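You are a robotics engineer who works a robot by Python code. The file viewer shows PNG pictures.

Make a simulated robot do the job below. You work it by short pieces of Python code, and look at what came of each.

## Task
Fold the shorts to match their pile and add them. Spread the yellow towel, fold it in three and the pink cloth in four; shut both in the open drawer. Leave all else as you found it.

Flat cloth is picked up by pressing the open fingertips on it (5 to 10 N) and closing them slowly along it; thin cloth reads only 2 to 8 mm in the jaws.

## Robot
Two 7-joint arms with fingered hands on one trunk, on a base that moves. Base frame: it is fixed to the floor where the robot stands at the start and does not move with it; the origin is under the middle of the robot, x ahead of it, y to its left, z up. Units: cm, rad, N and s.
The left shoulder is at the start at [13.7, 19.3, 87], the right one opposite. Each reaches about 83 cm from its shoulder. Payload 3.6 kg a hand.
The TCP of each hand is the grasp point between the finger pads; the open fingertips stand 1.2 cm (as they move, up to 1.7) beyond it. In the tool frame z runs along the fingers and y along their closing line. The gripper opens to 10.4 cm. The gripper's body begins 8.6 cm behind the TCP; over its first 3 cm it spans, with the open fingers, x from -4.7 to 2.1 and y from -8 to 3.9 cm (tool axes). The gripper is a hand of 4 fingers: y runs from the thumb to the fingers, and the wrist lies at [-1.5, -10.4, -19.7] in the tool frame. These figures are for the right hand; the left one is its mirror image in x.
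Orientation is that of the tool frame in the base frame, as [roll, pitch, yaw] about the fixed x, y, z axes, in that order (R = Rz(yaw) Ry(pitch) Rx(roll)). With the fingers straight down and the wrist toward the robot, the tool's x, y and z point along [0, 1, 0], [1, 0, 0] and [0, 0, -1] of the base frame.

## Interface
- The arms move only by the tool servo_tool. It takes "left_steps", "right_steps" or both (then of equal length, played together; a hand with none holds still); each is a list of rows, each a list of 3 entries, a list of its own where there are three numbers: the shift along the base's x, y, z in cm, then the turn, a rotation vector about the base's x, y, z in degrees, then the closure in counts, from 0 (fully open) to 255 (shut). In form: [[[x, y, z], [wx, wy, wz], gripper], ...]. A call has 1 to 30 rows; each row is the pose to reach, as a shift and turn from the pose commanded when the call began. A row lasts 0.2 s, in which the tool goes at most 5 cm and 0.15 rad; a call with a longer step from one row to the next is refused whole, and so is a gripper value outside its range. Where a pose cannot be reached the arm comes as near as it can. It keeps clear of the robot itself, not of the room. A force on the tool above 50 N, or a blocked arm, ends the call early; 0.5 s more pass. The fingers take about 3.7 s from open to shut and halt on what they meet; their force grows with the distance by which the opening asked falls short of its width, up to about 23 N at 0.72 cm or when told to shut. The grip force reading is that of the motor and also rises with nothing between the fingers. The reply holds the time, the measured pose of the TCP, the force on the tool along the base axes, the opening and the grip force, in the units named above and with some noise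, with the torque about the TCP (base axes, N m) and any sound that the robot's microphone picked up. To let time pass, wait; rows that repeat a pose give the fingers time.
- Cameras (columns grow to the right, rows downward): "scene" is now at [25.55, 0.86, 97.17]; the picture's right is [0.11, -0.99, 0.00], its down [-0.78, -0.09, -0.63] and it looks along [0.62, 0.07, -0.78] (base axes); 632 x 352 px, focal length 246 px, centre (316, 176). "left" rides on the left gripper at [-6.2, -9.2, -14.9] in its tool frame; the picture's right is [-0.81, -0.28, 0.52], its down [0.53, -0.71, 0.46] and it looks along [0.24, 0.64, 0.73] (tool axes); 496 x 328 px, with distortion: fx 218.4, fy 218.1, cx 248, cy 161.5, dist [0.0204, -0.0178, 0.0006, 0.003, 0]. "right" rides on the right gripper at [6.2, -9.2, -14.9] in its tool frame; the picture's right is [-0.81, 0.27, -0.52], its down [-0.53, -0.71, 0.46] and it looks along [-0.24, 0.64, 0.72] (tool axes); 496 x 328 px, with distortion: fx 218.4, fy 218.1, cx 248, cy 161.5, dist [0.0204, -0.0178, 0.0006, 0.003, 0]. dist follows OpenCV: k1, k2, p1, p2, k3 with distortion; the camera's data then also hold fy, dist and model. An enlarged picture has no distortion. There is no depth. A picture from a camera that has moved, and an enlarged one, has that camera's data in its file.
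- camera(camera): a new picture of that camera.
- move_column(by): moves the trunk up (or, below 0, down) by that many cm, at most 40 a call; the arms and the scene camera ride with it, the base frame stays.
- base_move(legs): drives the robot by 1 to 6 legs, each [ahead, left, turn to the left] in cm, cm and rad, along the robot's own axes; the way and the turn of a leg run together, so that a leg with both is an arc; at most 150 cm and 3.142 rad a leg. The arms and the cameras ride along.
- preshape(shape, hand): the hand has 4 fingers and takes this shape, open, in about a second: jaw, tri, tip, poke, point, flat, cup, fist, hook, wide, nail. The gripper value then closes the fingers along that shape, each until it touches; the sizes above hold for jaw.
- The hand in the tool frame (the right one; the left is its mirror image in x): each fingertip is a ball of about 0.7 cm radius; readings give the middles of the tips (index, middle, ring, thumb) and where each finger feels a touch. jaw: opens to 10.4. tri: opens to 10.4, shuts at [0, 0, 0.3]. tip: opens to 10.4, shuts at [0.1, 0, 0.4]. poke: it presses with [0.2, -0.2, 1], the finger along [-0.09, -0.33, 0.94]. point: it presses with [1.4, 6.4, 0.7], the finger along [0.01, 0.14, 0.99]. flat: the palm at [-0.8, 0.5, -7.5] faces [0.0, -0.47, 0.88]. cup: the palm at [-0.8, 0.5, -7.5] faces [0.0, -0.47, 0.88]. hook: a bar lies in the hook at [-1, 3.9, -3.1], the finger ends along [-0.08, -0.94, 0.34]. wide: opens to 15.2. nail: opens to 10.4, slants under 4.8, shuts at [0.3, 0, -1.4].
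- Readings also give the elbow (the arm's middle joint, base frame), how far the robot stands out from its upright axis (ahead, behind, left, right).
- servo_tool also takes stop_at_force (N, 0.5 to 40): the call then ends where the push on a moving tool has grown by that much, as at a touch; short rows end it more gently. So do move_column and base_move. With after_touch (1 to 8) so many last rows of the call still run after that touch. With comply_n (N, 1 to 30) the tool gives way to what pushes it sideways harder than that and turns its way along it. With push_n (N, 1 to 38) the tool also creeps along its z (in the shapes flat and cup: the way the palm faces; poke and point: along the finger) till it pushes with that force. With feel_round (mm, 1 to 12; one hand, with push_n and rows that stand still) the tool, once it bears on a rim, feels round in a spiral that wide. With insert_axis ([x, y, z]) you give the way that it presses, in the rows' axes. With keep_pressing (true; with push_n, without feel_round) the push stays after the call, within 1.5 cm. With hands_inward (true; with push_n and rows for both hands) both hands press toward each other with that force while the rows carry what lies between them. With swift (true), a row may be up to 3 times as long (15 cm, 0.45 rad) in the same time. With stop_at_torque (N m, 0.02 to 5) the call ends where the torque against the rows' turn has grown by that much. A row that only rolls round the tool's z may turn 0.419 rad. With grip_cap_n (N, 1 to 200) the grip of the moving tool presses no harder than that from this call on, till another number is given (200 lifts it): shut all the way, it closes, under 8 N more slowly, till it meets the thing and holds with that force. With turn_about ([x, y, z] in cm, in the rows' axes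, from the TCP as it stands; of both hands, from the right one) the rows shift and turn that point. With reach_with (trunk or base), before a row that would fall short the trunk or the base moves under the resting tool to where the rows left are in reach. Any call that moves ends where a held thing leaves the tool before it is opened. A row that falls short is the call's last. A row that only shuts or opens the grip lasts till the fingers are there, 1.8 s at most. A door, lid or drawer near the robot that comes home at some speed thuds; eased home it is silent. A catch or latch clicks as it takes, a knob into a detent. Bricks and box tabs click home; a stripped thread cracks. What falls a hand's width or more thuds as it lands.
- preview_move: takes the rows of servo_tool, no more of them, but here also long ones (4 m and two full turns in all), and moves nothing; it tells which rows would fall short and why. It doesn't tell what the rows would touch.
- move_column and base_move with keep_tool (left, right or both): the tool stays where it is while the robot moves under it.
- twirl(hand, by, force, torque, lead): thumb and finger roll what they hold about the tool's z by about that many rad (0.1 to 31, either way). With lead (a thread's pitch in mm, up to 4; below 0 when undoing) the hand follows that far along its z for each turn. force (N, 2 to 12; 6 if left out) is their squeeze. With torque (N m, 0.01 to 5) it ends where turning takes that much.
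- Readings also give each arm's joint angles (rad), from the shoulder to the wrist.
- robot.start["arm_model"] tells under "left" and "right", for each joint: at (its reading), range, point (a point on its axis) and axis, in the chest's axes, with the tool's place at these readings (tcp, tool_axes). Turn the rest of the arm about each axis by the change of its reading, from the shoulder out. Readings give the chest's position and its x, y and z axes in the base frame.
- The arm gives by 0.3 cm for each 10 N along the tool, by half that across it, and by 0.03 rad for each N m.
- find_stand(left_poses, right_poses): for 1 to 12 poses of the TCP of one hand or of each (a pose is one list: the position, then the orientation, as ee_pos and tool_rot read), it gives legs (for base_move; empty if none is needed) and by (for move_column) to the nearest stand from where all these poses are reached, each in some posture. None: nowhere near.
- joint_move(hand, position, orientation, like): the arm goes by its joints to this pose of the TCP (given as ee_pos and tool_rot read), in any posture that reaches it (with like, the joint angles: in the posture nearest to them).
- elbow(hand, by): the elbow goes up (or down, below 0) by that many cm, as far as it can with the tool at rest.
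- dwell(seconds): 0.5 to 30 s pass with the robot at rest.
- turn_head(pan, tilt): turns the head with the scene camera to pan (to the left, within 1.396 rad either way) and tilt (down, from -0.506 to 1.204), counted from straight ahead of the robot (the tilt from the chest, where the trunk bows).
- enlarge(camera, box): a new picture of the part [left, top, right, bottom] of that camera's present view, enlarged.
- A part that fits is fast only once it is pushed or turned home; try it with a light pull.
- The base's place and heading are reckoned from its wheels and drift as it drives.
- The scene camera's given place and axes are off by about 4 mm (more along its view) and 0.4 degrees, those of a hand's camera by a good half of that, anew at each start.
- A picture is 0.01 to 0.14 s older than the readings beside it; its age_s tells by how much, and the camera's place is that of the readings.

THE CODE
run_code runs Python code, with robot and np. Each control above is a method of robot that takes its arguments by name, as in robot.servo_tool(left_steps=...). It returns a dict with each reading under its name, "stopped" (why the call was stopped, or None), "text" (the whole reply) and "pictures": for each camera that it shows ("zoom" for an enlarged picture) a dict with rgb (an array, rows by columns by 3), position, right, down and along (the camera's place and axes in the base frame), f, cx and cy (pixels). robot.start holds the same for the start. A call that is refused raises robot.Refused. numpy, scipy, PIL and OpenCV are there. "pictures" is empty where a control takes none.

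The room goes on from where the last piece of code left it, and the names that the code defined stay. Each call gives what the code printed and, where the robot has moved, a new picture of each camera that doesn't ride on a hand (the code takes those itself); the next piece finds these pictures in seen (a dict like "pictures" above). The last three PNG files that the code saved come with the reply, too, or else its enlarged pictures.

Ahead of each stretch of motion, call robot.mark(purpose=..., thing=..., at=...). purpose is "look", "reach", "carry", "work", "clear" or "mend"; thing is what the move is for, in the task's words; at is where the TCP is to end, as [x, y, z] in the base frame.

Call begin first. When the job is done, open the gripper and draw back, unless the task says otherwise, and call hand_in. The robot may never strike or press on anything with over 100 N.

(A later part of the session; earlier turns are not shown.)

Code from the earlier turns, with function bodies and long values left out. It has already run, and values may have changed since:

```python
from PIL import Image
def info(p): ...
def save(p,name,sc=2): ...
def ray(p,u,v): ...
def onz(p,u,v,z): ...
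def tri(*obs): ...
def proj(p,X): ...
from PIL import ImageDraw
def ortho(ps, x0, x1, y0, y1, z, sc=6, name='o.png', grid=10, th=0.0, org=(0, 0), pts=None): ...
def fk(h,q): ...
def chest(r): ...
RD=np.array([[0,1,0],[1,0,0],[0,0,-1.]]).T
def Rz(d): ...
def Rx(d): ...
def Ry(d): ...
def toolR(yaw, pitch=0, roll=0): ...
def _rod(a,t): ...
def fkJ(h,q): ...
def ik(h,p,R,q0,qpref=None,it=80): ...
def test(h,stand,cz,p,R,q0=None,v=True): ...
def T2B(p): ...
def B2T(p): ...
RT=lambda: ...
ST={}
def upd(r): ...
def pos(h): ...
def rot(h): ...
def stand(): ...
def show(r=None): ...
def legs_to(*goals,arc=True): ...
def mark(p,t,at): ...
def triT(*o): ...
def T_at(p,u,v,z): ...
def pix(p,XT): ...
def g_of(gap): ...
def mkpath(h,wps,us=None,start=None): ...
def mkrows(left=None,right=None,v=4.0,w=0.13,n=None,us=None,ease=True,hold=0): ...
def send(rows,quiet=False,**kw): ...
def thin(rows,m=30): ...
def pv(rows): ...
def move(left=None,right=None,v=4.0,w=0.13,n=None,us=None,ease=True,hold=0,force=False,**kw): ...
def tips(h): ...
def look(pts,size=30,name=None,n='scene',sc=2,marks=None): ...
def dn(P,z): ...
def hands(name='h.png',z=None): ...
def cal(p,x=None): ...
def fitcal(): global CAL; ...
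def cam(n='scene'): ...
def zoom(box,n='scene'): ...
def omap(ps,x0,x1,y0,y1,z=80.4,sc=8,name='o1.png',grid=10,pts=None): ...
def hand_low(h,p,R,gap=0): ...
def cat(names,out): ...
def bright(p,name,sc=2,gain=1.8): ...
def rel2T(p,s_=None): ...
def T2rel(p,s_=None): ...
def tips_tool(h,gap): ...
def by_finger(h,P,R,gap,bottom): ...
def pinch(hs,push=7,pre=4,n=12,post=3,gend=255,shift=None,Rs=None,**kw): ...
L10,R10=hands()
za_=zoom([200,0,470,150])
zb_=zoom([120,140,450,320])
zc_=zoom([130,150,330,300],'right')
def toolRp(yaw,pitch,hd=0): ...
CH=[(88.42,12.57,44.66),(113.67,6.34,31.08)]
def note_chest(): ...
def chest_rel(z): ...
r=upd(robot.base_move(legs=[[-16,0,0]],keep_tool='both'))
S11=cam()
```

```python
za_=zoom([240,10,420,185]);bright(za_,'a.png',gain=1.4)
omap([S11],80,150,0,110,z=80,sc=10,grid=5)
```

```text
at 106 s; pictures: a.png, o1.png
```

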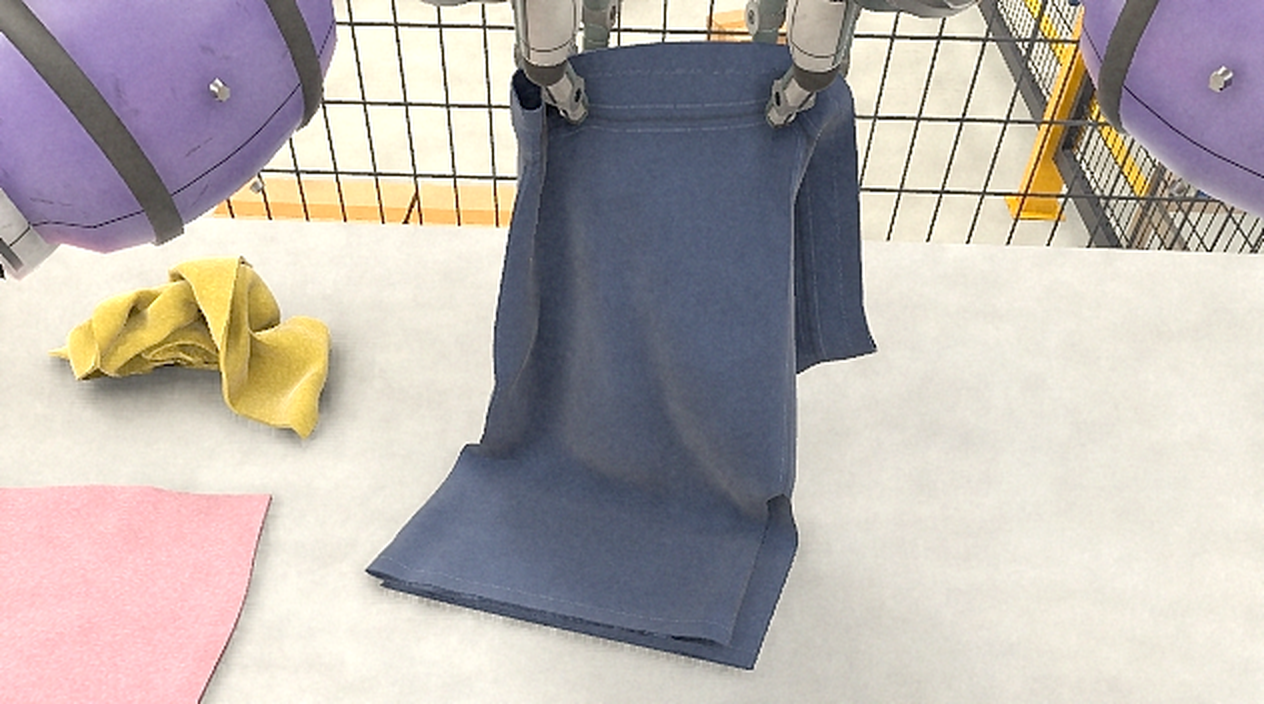

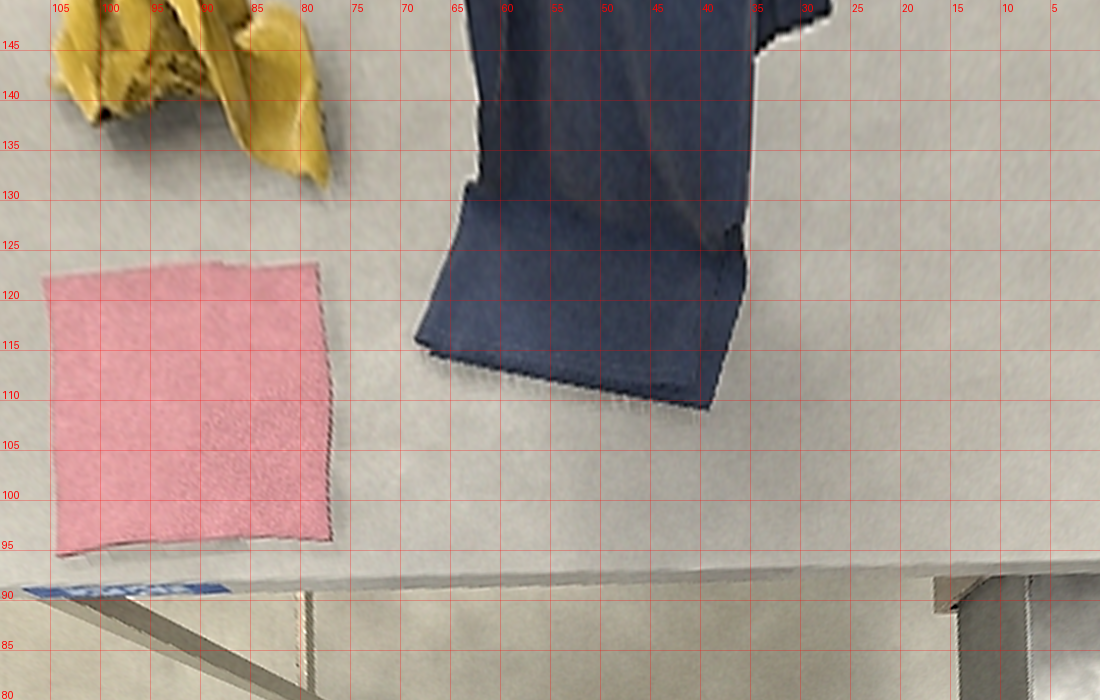

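```python
mark('mend','shorts',[92.3,47,83.4])
r=move(left=[((106,53,96.5),toolR(-15,36)),((92.2,53.2,83.5),toolR(-15,52))],right=[((106,41.8,96.5),toolR(15,36)),((92.4,42.0,83.5),toolR(15,52))],v=3,us=[.54,1])
upd(robot.turn_head(pan=0.03,tilt=0.98))
S11=cam();L10,R10=hands()
za_=look([108,47,82],70);bright(za_,'a.png',gain=1.4)
```

```text
16 rows: every row is in reach
stopped: None | t 110.0
left T [92.1 53.2 83.5] F [ 0.5 -0.9 -0.4] gap 0.32 grip 23.1 elb [56. 82. 98.] q [ 0.3   0.65 -0.95  1.87 -1.52 -0.76  1.96]
right T [92.4 42.  83.5] F [ 0.5  1.6 -0.1] gap 0.35 grip 23.0 elb [ 64.  10. 100.] q [ 0.73  0.67 -1.5   1.83 -1.3  -1.11  1.95]
stand [49.7 45.6 -0.5] chest z 124.88
  > left joints allow a turn about the tool's z of: [5.061, -1.396]
  > right joints allow a turn about the tool's z of: [2.443, -5.061]
at 115 s; pictures: scene, h.png, a.png
```

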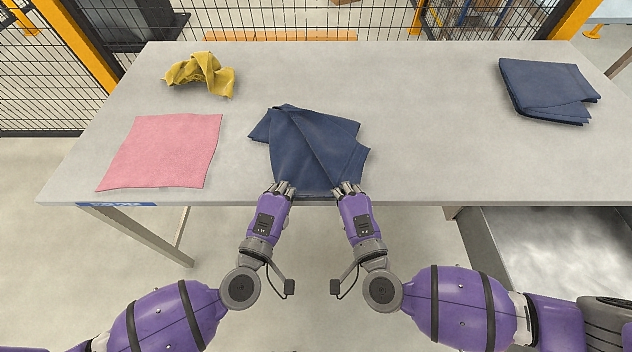

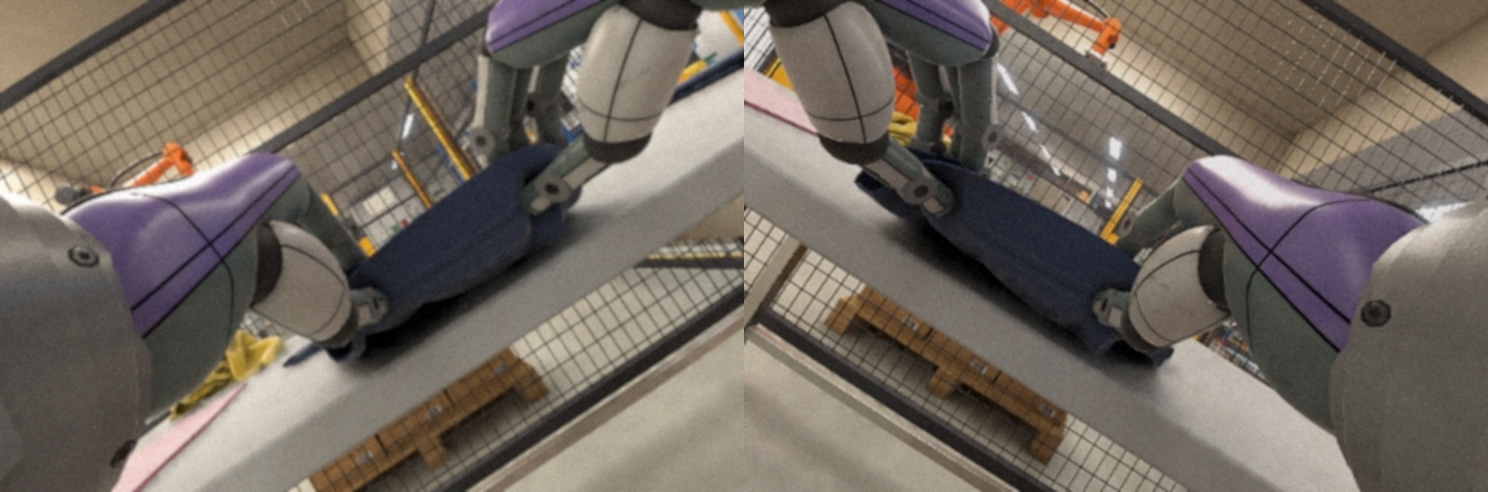

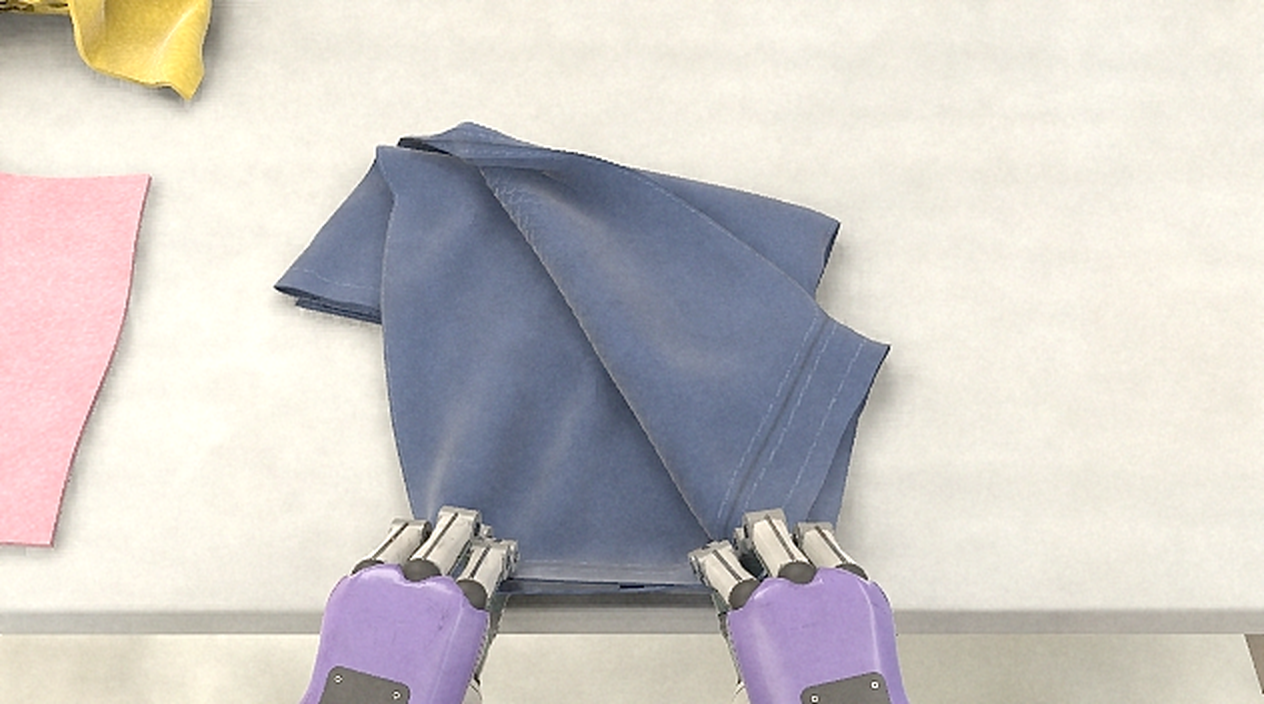

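```python
mark('mend','shorts',[83,47,82])
g4=g_of(4.0)
rows=mkrows(left=[((90.0,53.2,82.0),toolR(-15,66),255),((88.5,53.4,82.2),None,g4),((81.5,54.5,82.0),None,g_of(6))],right=[((90.2,42,82.0),toolR(15,66),255),((88.7,41.8,82.2),None,g4),((81.5,40,83.0),None,g_of(5))],us=[.25,.68,1],n=16,ease=False)
if pv(rows): r=send(rows)
S11=cam();L10,R10=hands()
za_=look([104,47,82],60);bright(za_,'a.png',gain=1.4)
omap([S11,za_],80,135,20,80,z=81.3,sc=12,grid=5)
```

```text
16 rows: every row is in reach
stopped: None | t 119.2
left T [81.5 54.5 82. ] F [ 0.2  0.5 -0.3] gap 5.92 grip 0.1 elb [52. 83. 98.] q [ 0.17  0.67 -1.14  1.69 -2.05 -1.19  2.33]
right T [81.5 39.9 83. ] F [0.2 1.6 0.1] gap 4.87 grip 0.1 elb [59.  9. 98.] q [ 0.53  0.68 -1.63  1.72 -1.77 -1.44  2.16]
stand [49.7 45.6 -0.5] chest z 124.88
  > left joints allow a turn about the tool's z of: [2.618, -0.873]
  > right joints allow a turn about the tool's z of: [1.571, -1.571]
at 120 s; pictures: scene, h.png, a.png, o1.png
```

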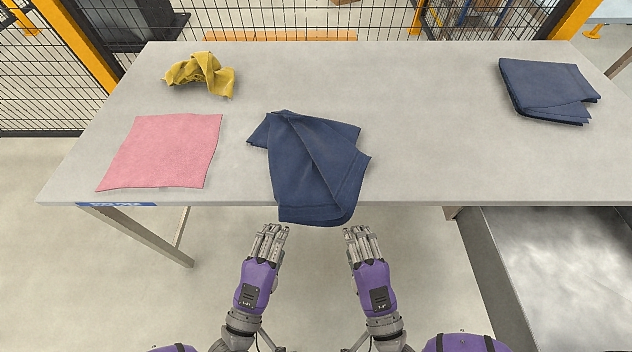

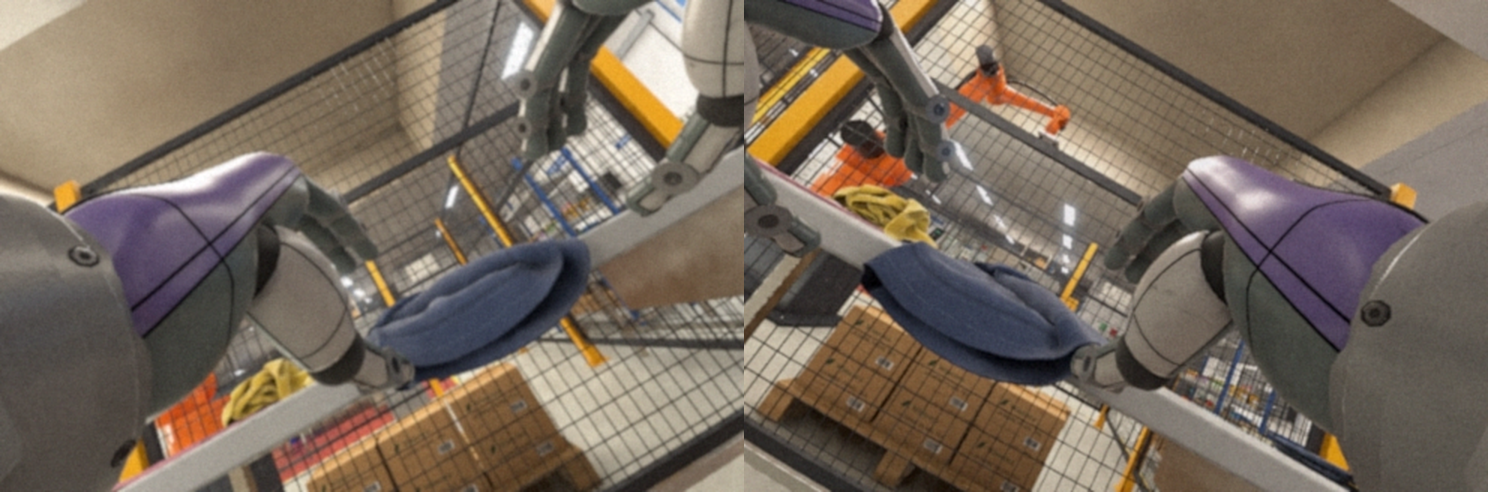

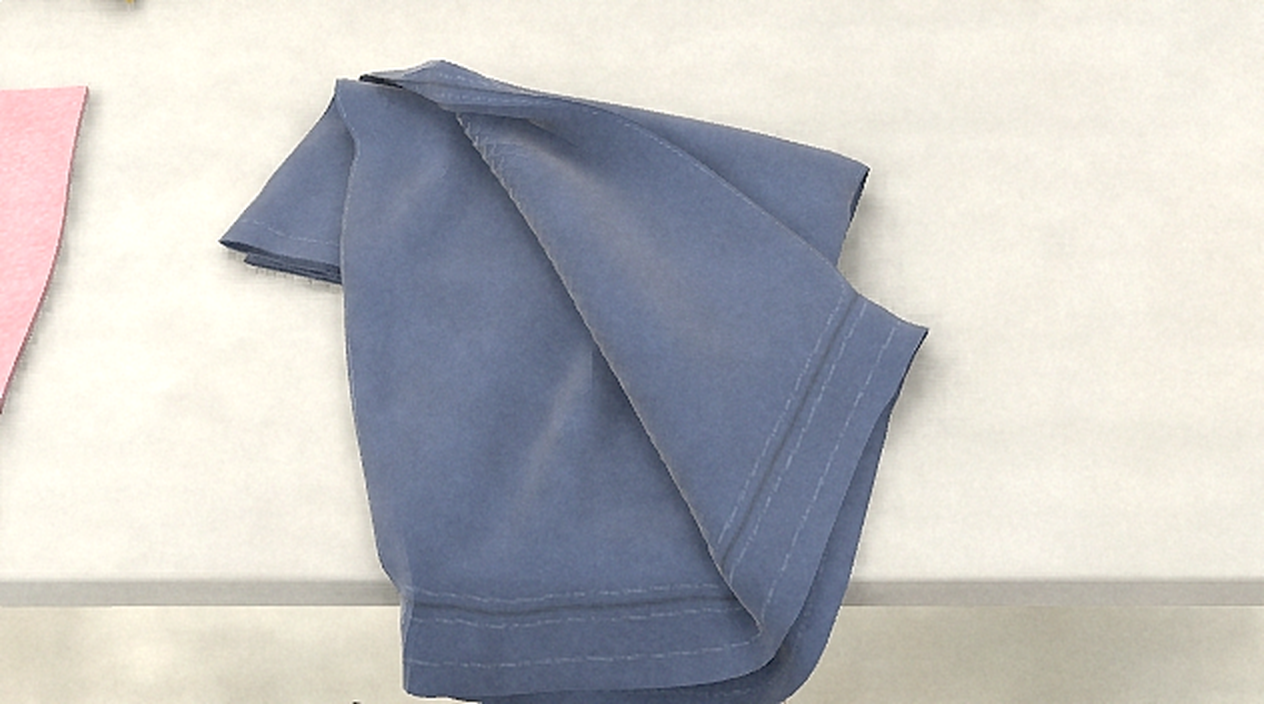

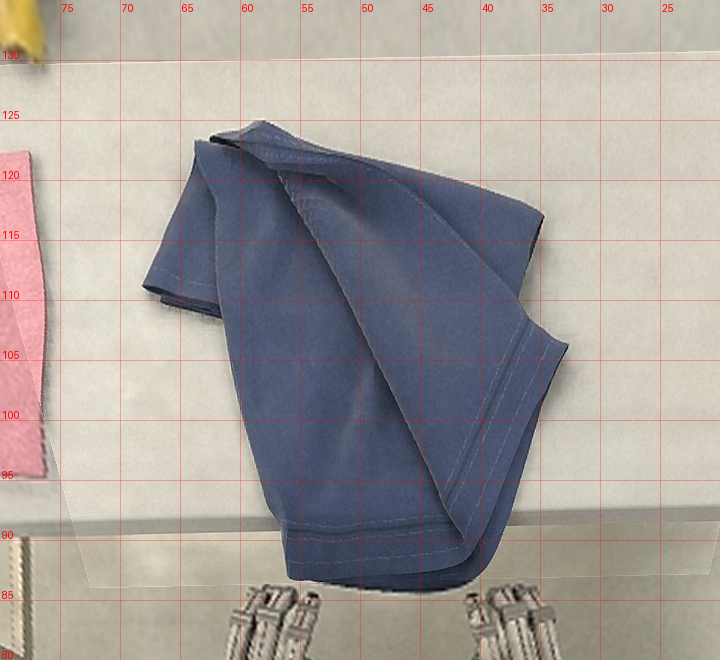

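```python
mark('mend','shorts',[106.2,34,87])
RE=toolR(-60,-6);gE=g_of(4.4)
r=move(left=[((84,54,91),toolR(-22,45),gE),((98,43,93),toolR(-45,10),gE),((106.2,33.8,87),RE,gE)],v=4)
S11=cam();L10,R10=hands(z=81)
tl=tips('left');za_=look([105,35,82],24);bright(za_,'a.png',gain=1.3)
zc_=zoom([190,130,370,290],'left');bright(zc_,'c.png',gain=1.3)
```

```text
15 rows: every row is in reach
stopped: None | t 123.3
left T [106.2  33.8  86.9] F [ 0.3  0.1 -0.6] gap 4.41 grip 0.0 elb [ 84.  63. 111.] q [ 1.48  0.01 -1.32  0.94  1.16 -0.96 -0.18]
right T [81.5 40.  83. ] F [0.1 1.2 0.2] gap 4.87 grip 0.0 elb [59.  9. 98.] q [ 0.53  0.68 -1.63  1.72 -1.77 -1.44  2.16]
stand [49.7 45.6 -0.5] chest z 124.91
  > left joints allow a turn about the tool's z of: [0.349, -1.571]
at 123 s; pictures: scene, h.png, a.png, c.png
```

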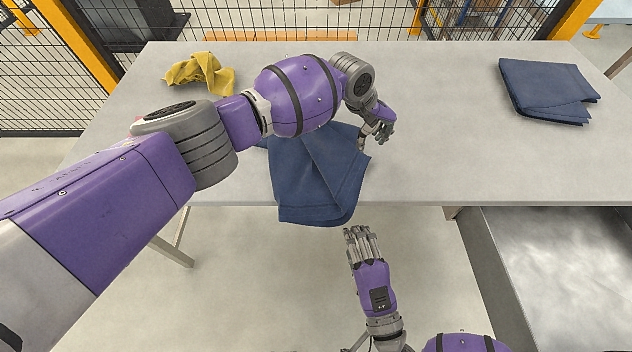

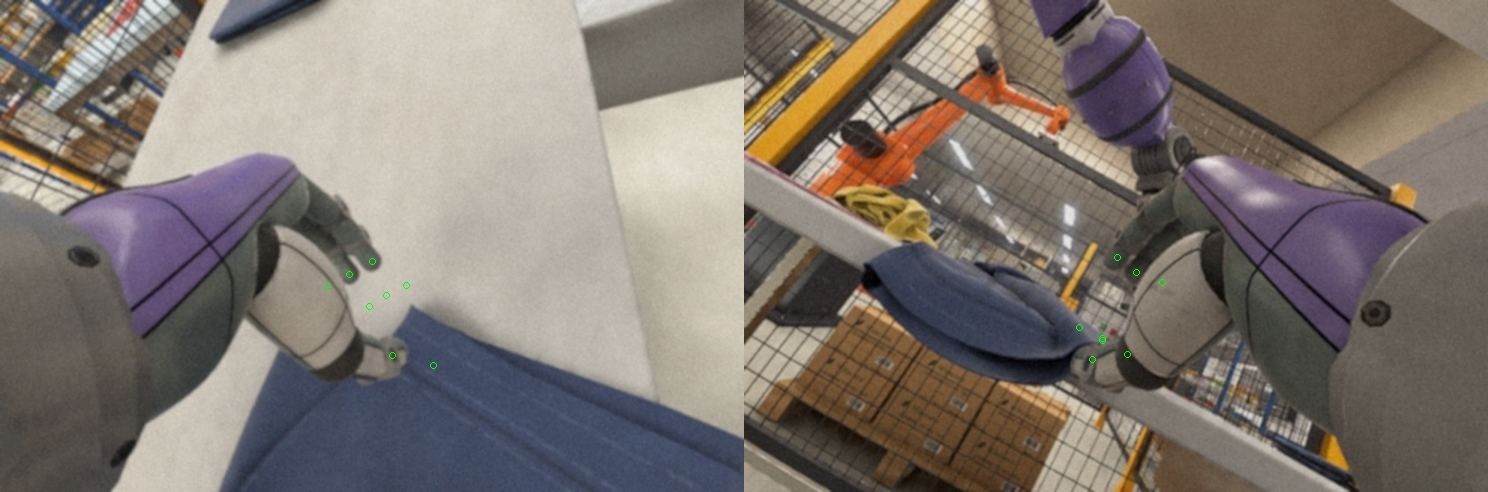

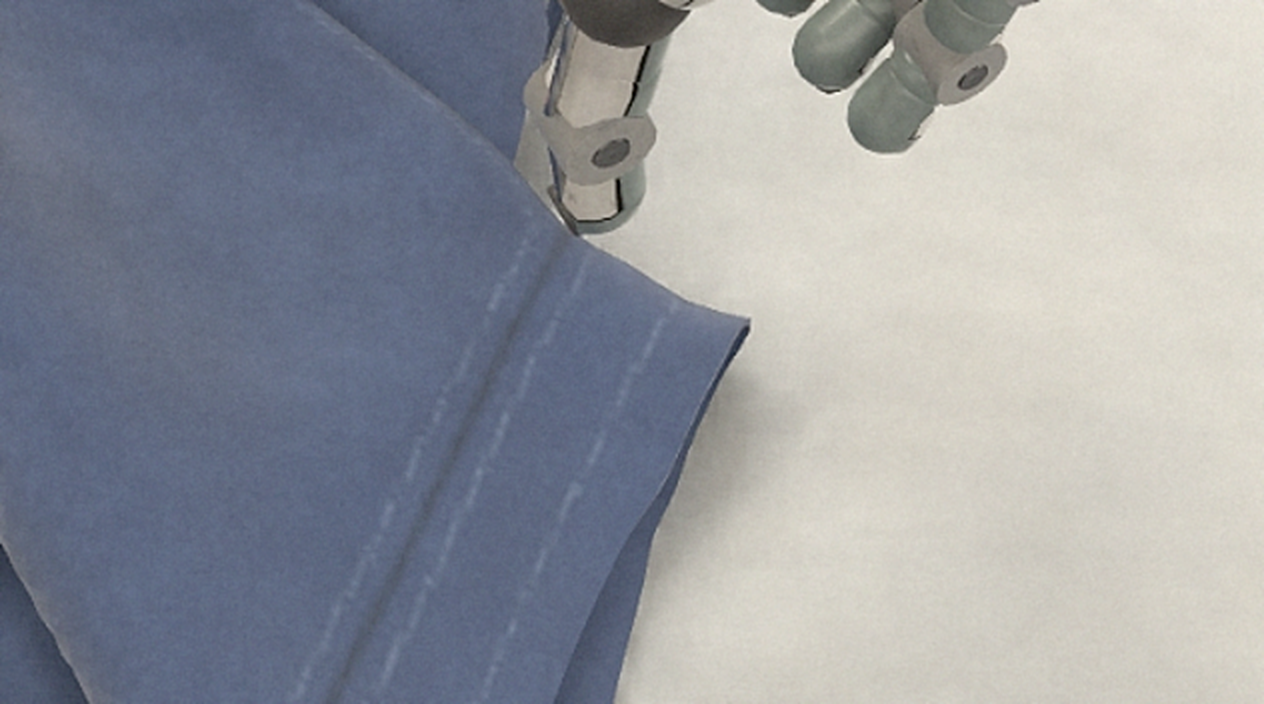

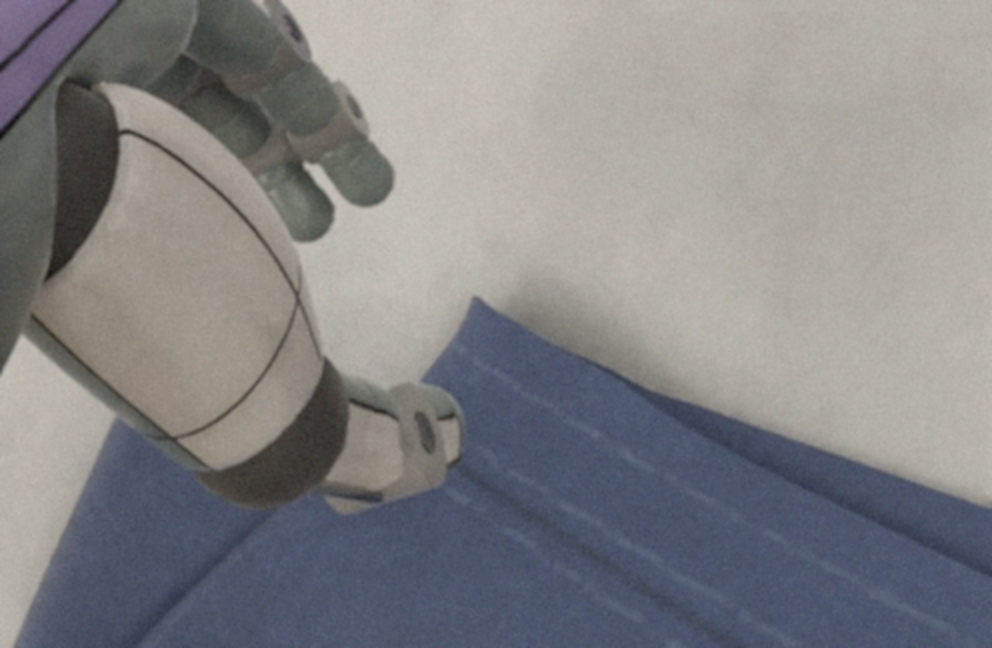

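```python
print(pix(za_,tl)*2)
print('corner',triT((za_,749/2,321/2),(zc_,476/2,297/2)))
print('stitch at seam',triT((za_,676/2,303/2),(zc_,457/2,346/2)))
print('layer crossing',triT((za_,662/2,492/2),(zc_,612/2,370/2)))
print(tl.round(1))
```

```text
[[885.  116.4]
 [831.6  51.2]
 [781.6 -17.2]
 [599.4 184. ]]
corner (array([106.4,  32.5,  81.1]), [0.04, 0.04])
stitch at seam (array([107. ,  33.8,  81. ]), [0.06, 0.06])
layer crossing (array([103.1,  34.2,  80.1]), [0.14, 0.14])
[[107.   31.   86.3]
 [108.6  31.8  86.2]
 [110.   32.6  86.6]
 [104.7  36.4  87. ]]
at 123 s; pictures: none, as the robot has not moved
```

```python
mark('mend','shorts',[105.2,35.3,81.3])
RE=toolR(-62,-2.5)
r=move(left=[((106.1,33.6,82.6),RE)],v=2)
r=move(left=[((106.1,33.6,80.7),)],v=.7,stop_at_force=2)
r=pinch(['left'],push=5,pre=2,n=9,post=2,shift={'left':(-.85,1.6,0)})
za_=look([105,35,82],24);bright(za_,'a.png',gain=1.3)
zc_=zoom([190,130,370,290],'left');bright(zc_,'c.png',gain=1.3)
```

```text
5 rows: every row is in reach
stopped: None | t 124.6
left T [106.1  33.6  82.6] F [ 0.3  0.  -0.6] gap 4.41 grip 0.1 elb [ 82.  62. 109.] q [ 1.4  -0.01 -1.3   0.85  1.18 -0.84 -0.31]
right T [81.5 39.9 83. ] F [-0.   1.3 -0.1] gap 4.87 grip 0.0 elb [59.  9. 98.] q [ 0.53  0.68 -1.63  1.72 -1.77 -1.44  2.16]
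stand [49.7 45.6 -0.5] chest z 124.91
  > left joints allow a turn about the tool's z of: [0.349, -1.571]
5 rows: every row is in reach
stopped: stopped in row 5 (left hand): the force on the tool changed by as much as was asked; the commanded pose now lies on the row's line, as far along as the tool got | t 126.0
left T [106.1  33.6  81.4] F [0.2 0.1 0.5] gap 4.44 grip 0.0 elb [ 82.  61. 109.] q [ 1.38 -0.03 -1.3   0.8   1.18 -0.81 -0.36]
right T [81.5 40.  83. ] F [0.5 1.2 0.3] gap 4.87 grip 0.0 elb [59.  9. 98.] q [ 0.53  0.68 -1.63  1.72 -1.77 -1.44  2.16]
stand [49.7 45.6 -0.5] chest z 124.91
  > left joints allow a turn about the tool's z of: [0.175, -1.571]
  > stopped in row 5 (left hand): the force on the tool changed by as much as was asked; the commanded pose now lies on the row's line, as far along as the tool got
stopped: None | t 129.1
left T [105.4  35.1  81.2] F [ 1.7 -0.8  5.1] gap 0.91 grip 23.1 elb [ 82.  64. 108.] q [ 1.36  0.05 -1.3   0.92  1.16 -0.82 -0.32]
right T [81.5 39.9 83. ] F [0.1 1.2 0.2] gap 4.87 grip 0.1 elb [59.  9. 98.] q [ 0.53  0.68 -1.63  1.72 -1.77 -1.44  2.16]
stand [49.7 45.6 -0.5] chest z 124.91
  > left_mean force: [2.38, -0.57, 6.21]
  > left_touch: [[-0.98, 1.4, 1.23], -, -, -]
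  > right_mean force: [-0.15, 1.22, 0.18]
  > left joints allow a turn about the tool's z of: [0.349, -1.745]
at 129 s; pictures: scene, a.png, c.png
```

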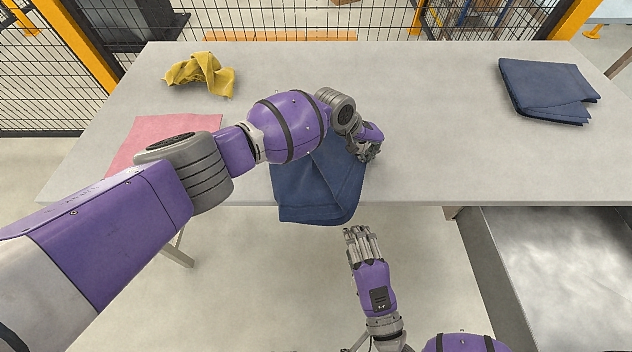

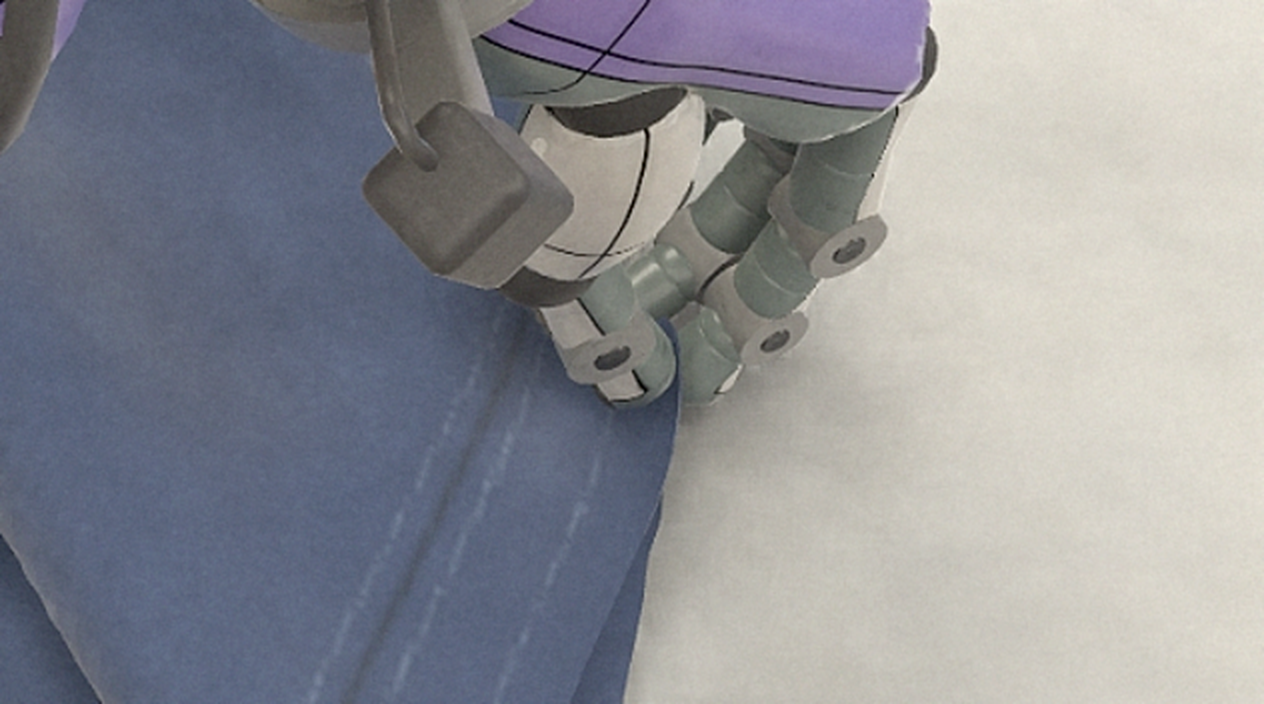

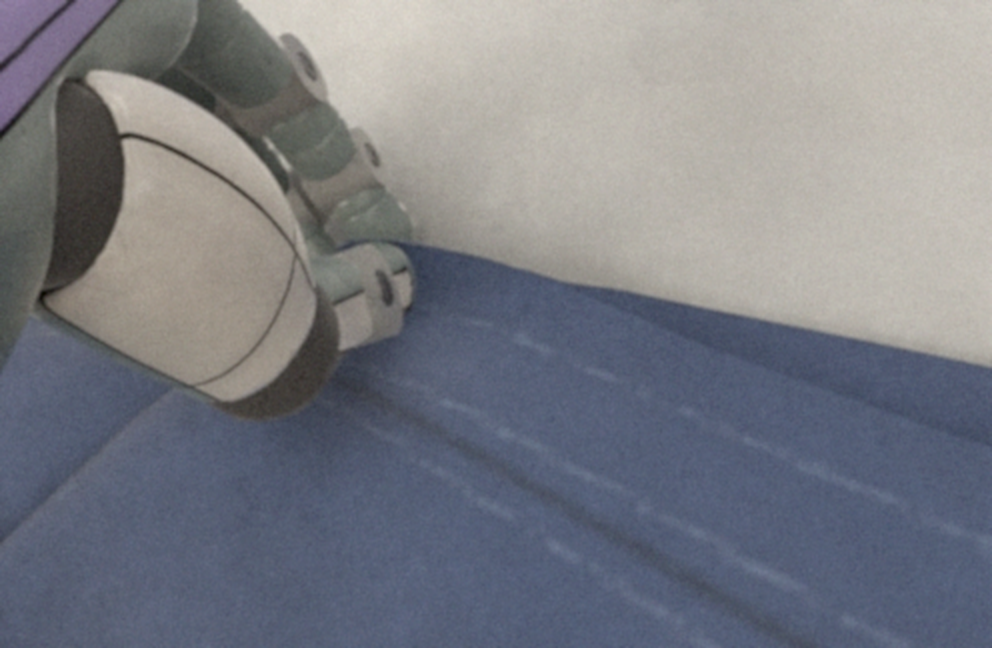

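```python
mark('mend','shorts',[89,54,82.5])
r=move(left=[((103.5,38.5,86.5),toolR(-60,3)),((98,46,93),toolR(-50,15)),((92.5,51.5,88),toolR(-38,32)),((89,54.2,82.8),toolR(-28,46))],v=2.5)
S11=cam();L10,R10=hands()
za_=look([104,47,82],60);bright(za_,'a.png',gain=1.4)
```

```text
16 rows: every row is in reach
stopped: None | t 132.9
left T [88.9 54.3 82.4] F [ 0.5  0.2 -0.3] gap 0.73 grip 22.4 elb [45. 77. 97.] q [-0.09  0.41 -0.32  1.94 -0.44  0.08  0.64]
right T [81.5 39.9 83. ] F [0.4 1.  0.3] gap 4.87 grip 0.0 elb [59.  9. 98.] q [ 0.53  0.68 -1.63  1.72 -1.77 -1.44  2.16]
stand [49.7 45.6 -0.5] chest z 124.98
  > left joints allow a turn about the tool's z of: [4.712, -0.524]
at 134 s; pictures: scene, h.png, a.png
```

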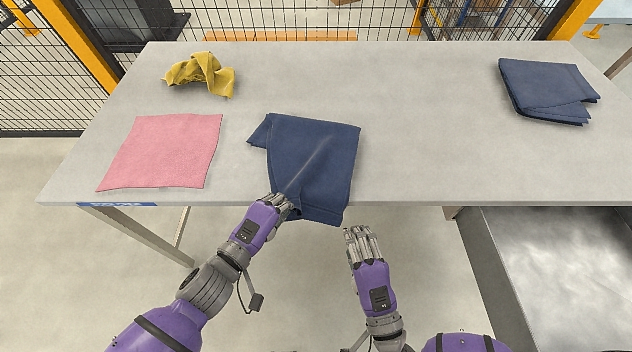

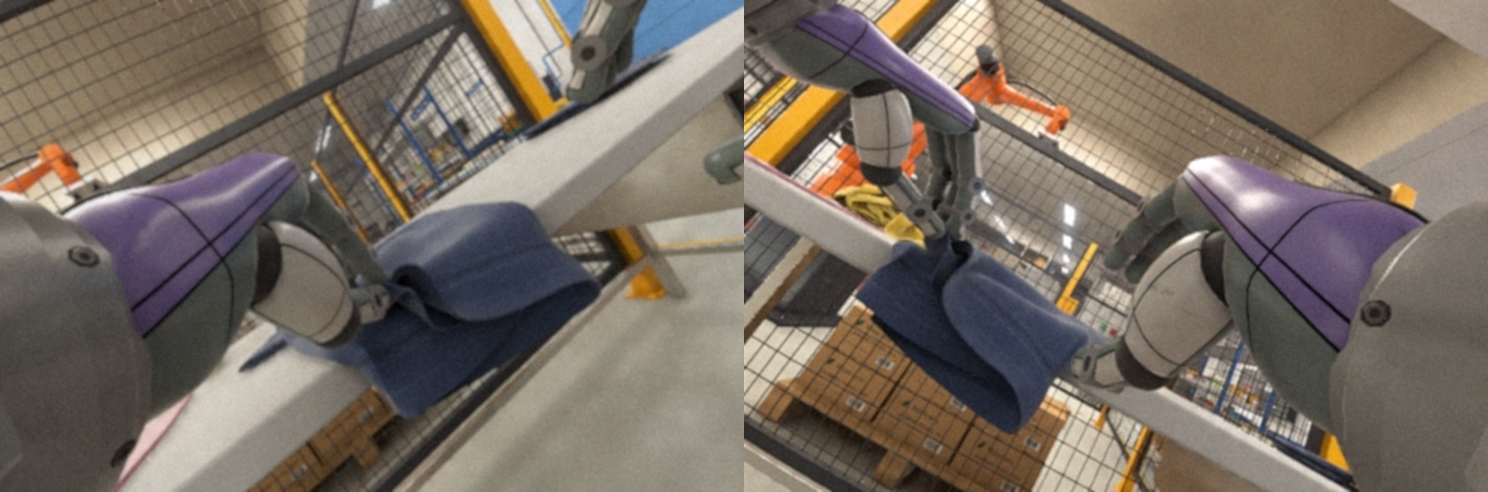

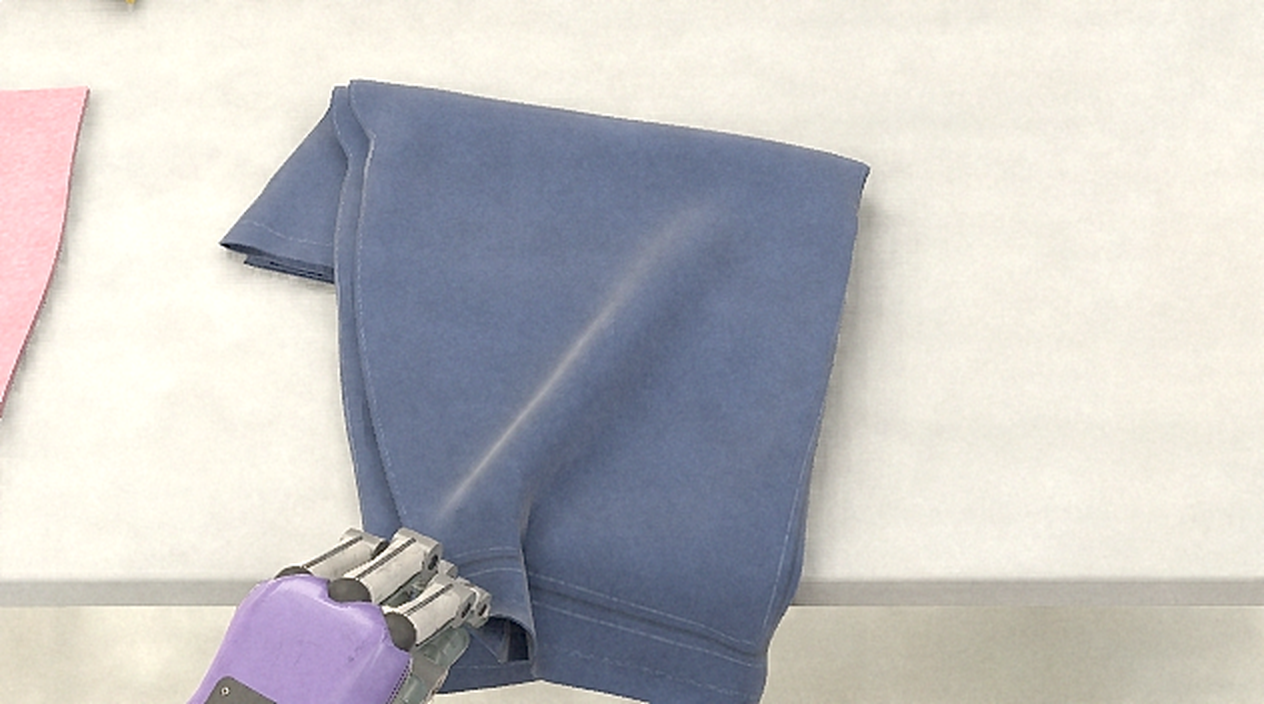

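```python
print('lower corner',triT((L10,400/1.5,414/1.5),(R10,(857-744)/1.5,296/1.5)))
print('fold corner',triT((L10,598/1.5,288/1.5),(R10,(1020-744)/1.5,431/1.5),(S11,340,227)))
print('top sag',triT((L10,440/1.5,326/1.5),(R10,(946-744)/1.5,312/1.5)))
bright(zoom([200,110,420,300],'left'),'c.png',gain=1.6);bright(zoom([50,130,270,300],'right'),'b.png',gain=1.6)
```

```text
lower corner (array([90.8, 56.7, 75.5]), [0.24, 0.24])
fold corner (array([89.2, 41.1, 73.6]), [0.57, 0.4, 0.25])
top sag (array([92.7, 50.9, 77.4]), [0.26, 0.26])
at 134 s; pictures: c.png, b.png
```

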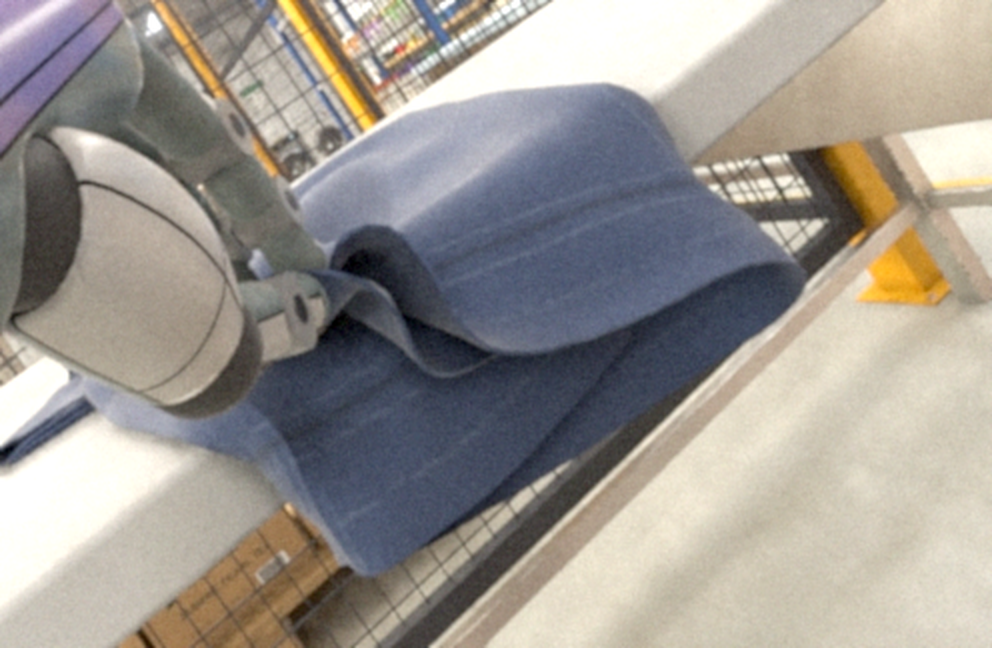

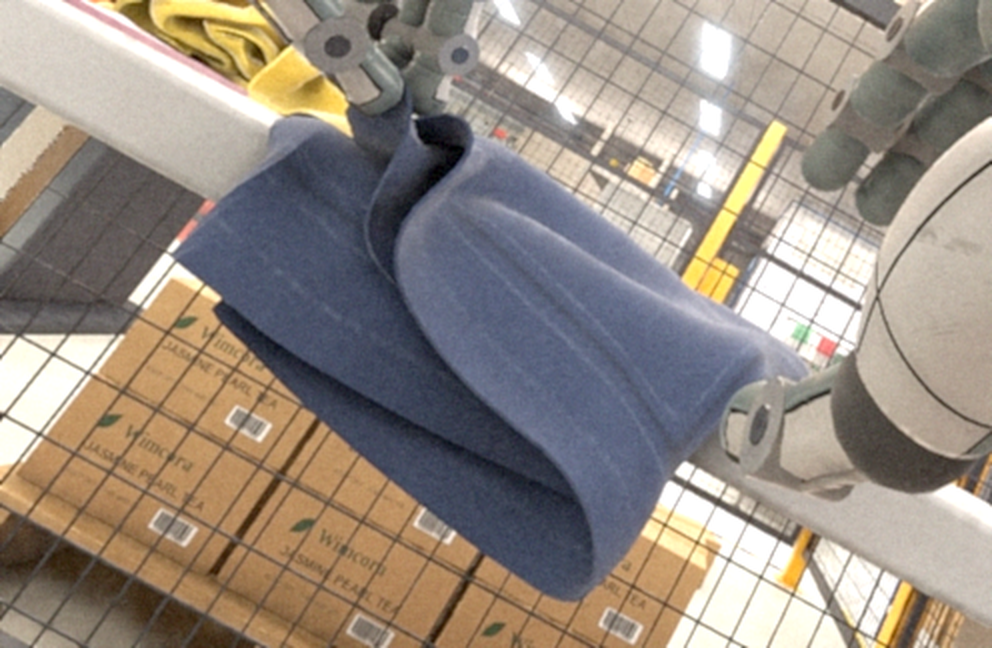

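```python
def by_thumb(h,P,R,gap): return np.array(P,float)-R@tips_tool(h,gap)[3]
RFl=toolR(-15,80);RFr=toolR(15,80)
k0l=by_thumb('left',(84,55.5,71.8),RFl,10.36);k0r=by_thumb('right',(84,41.5,71),RFr,10.36)
mark('mend','shorts',k0l)
r=move(left=[((87.8,55.4,80.6),toolR(-22,60))],v=1.5)
rows=mkrows(left=[((86.3,55.6,80.5),toolR(-20,64),g_of(3)),((82.5,55.6,80),toolR(-17,72),g_of(6)),(k0l,RFl,0)],right=[((81.5,40.3,82),toolR(15,69),g_of(6)),((82,41,79.5),toolR(15,75),g_of(8.5)),(k0r,RFr,0)],us=[.3,.58,1],n=17,ease=False)
if pv(rows): r=send(rows)
S11=cam();L10,R10=hands()
za_=look([100,47,80],44);bright(za_,'a.png',gain=1.4)
```

```text
5 rows: every row is in reach
stopped: None | t 135.0
left T [87.8 55.5 80.6] F [ 0.7  0.3 -0.2] gap 0.73 grip 23.3 elb [43. 68. 96.] q [-0.15  0.09 -0.08  1.67 -0.48  0.6   0.47]
right T [81.5 39.9 83. ] F [0.4 1.1 0.3] gap 4.87 grip 0.0 elb [59.  9. 98.] q [ 0.53  0.68 -1.63  1.72 -1.77 -1.44  2.16]
stand [49.7 45.6 -0.5] chest z 124.91
  > left joints allow a turn about the tool's z of: [3.142, -0.175]
17 rows: every row is in reach
stopped: None | t 138.9
left T [84.8 55.3 77.8] F [ 0.3  0.6 -0.1] gap 10.39 grip 0.1 elb [48. 67. 94.] q [ 0.02  0.06 -0.22  1.11 -0.03  1.28  0.01]
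right T [84.8 41.7 76.9] F [-0.5  1.5  0.1] gap 10.18 grip 0.0 elb [61. 19. 94.] q [ 0.56  0.33 -1.61  0.99 -1.91 -1.68  2.54]
stand [49.7 45.6 -0.5] chest z 124.87
  > left joints allow a turn about the tool's z of: [2.094, -0.175]
  > right joints allow a turn about the tool's z of: [0.524, -1.745]
at 139 s; pictures: scene, h.png, a.png
```

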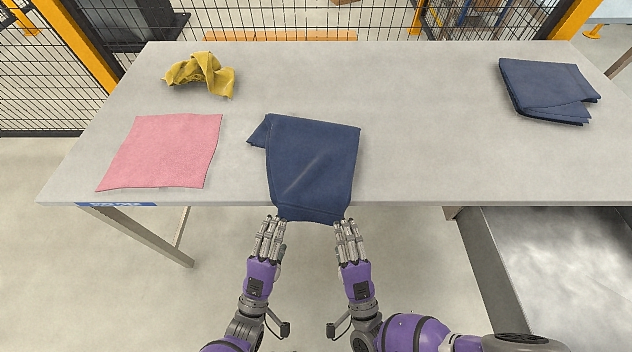

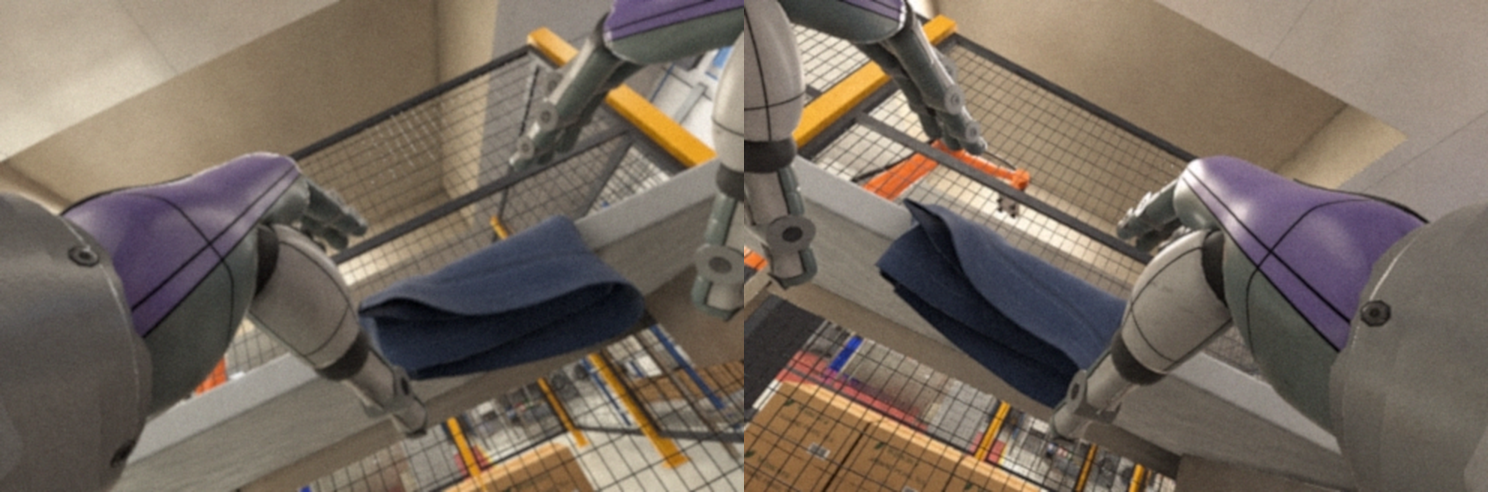

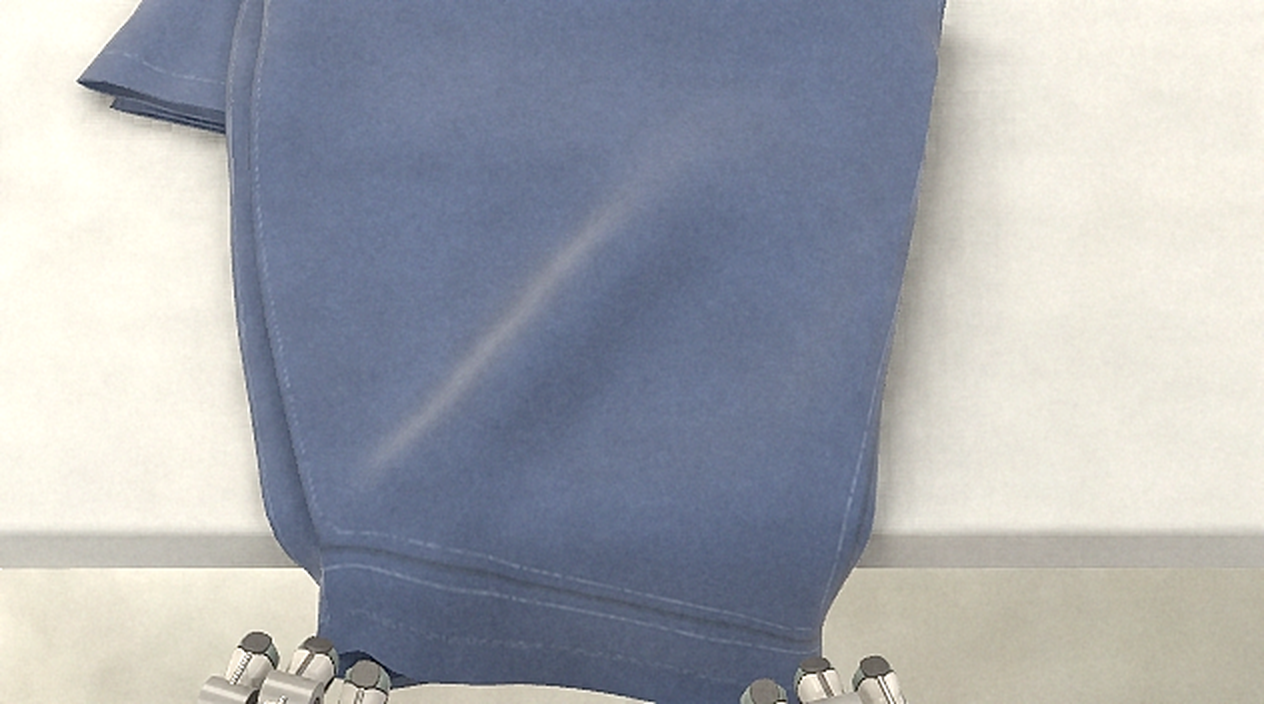

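```python
def overlay(p,name,lines=(),pts=(),sc=2,gain=1.0):
    im=np.clip(p['rgb']*gain,0,255).astype(np.uint8);im=Image.fromarray(im);im=im.resize((int(im.width*sc),int(im.height*sc)),Image.LANCZOS);d=ImageDraw.Draw(im)
    for a,b in lines:
        P=np.linspace(a,b,40);uv,z=proj(p,T2B(P))
        for u,zz in zip(uv*sc,z):
            if zz>3:d.ellipse([u[0]-1,u[1]-1,u[0]+1,u[1]+1],fill=(255,0,0))
    for q in pts:
        u=pix(p,q)[0]*sc;d.ellipse([u[0]-3,u[1]-3,u[0]+3,u[1]+3],outline=(0,255,0))
    im.save(name)
print(T_at(za_,100/2,534/2,80),T_at(za_,1150/2,533/2,80),T_at(za_,100/2,568/2,77.5),T_at(za_,1150/2,568/2,77.5))
ln=[((92.3,75,80),(93.3,20,80)),((92.3,75,77.5),(93.3,20,77.5))]
overlay(L10,'b.png',ln,gain=1.5);overlay(R10,'c.png',ln,gain=1.5)
print('top corner',triT((R10,(906-744)/1.5,202/1.5),(L10,358/1.5,308/1.5)))
print('lower corner',triT((R10,(877-744)/1.5,265/1.5),(L10,385/1.5,358/1.5)))
```

```text
[92.5 64.3 80. ] [93.3 29.7 80. ] [92.5 64.9 77.5] [93.3 29.1 77.5]
top corner (array([88.3, 56.8, 78.9]), [0.4, 0.4])
lower corner (array([90.1, 56.5, 75.2]), [0.79, 0.79])
at 139 s; pictures: b.png, c.png
```

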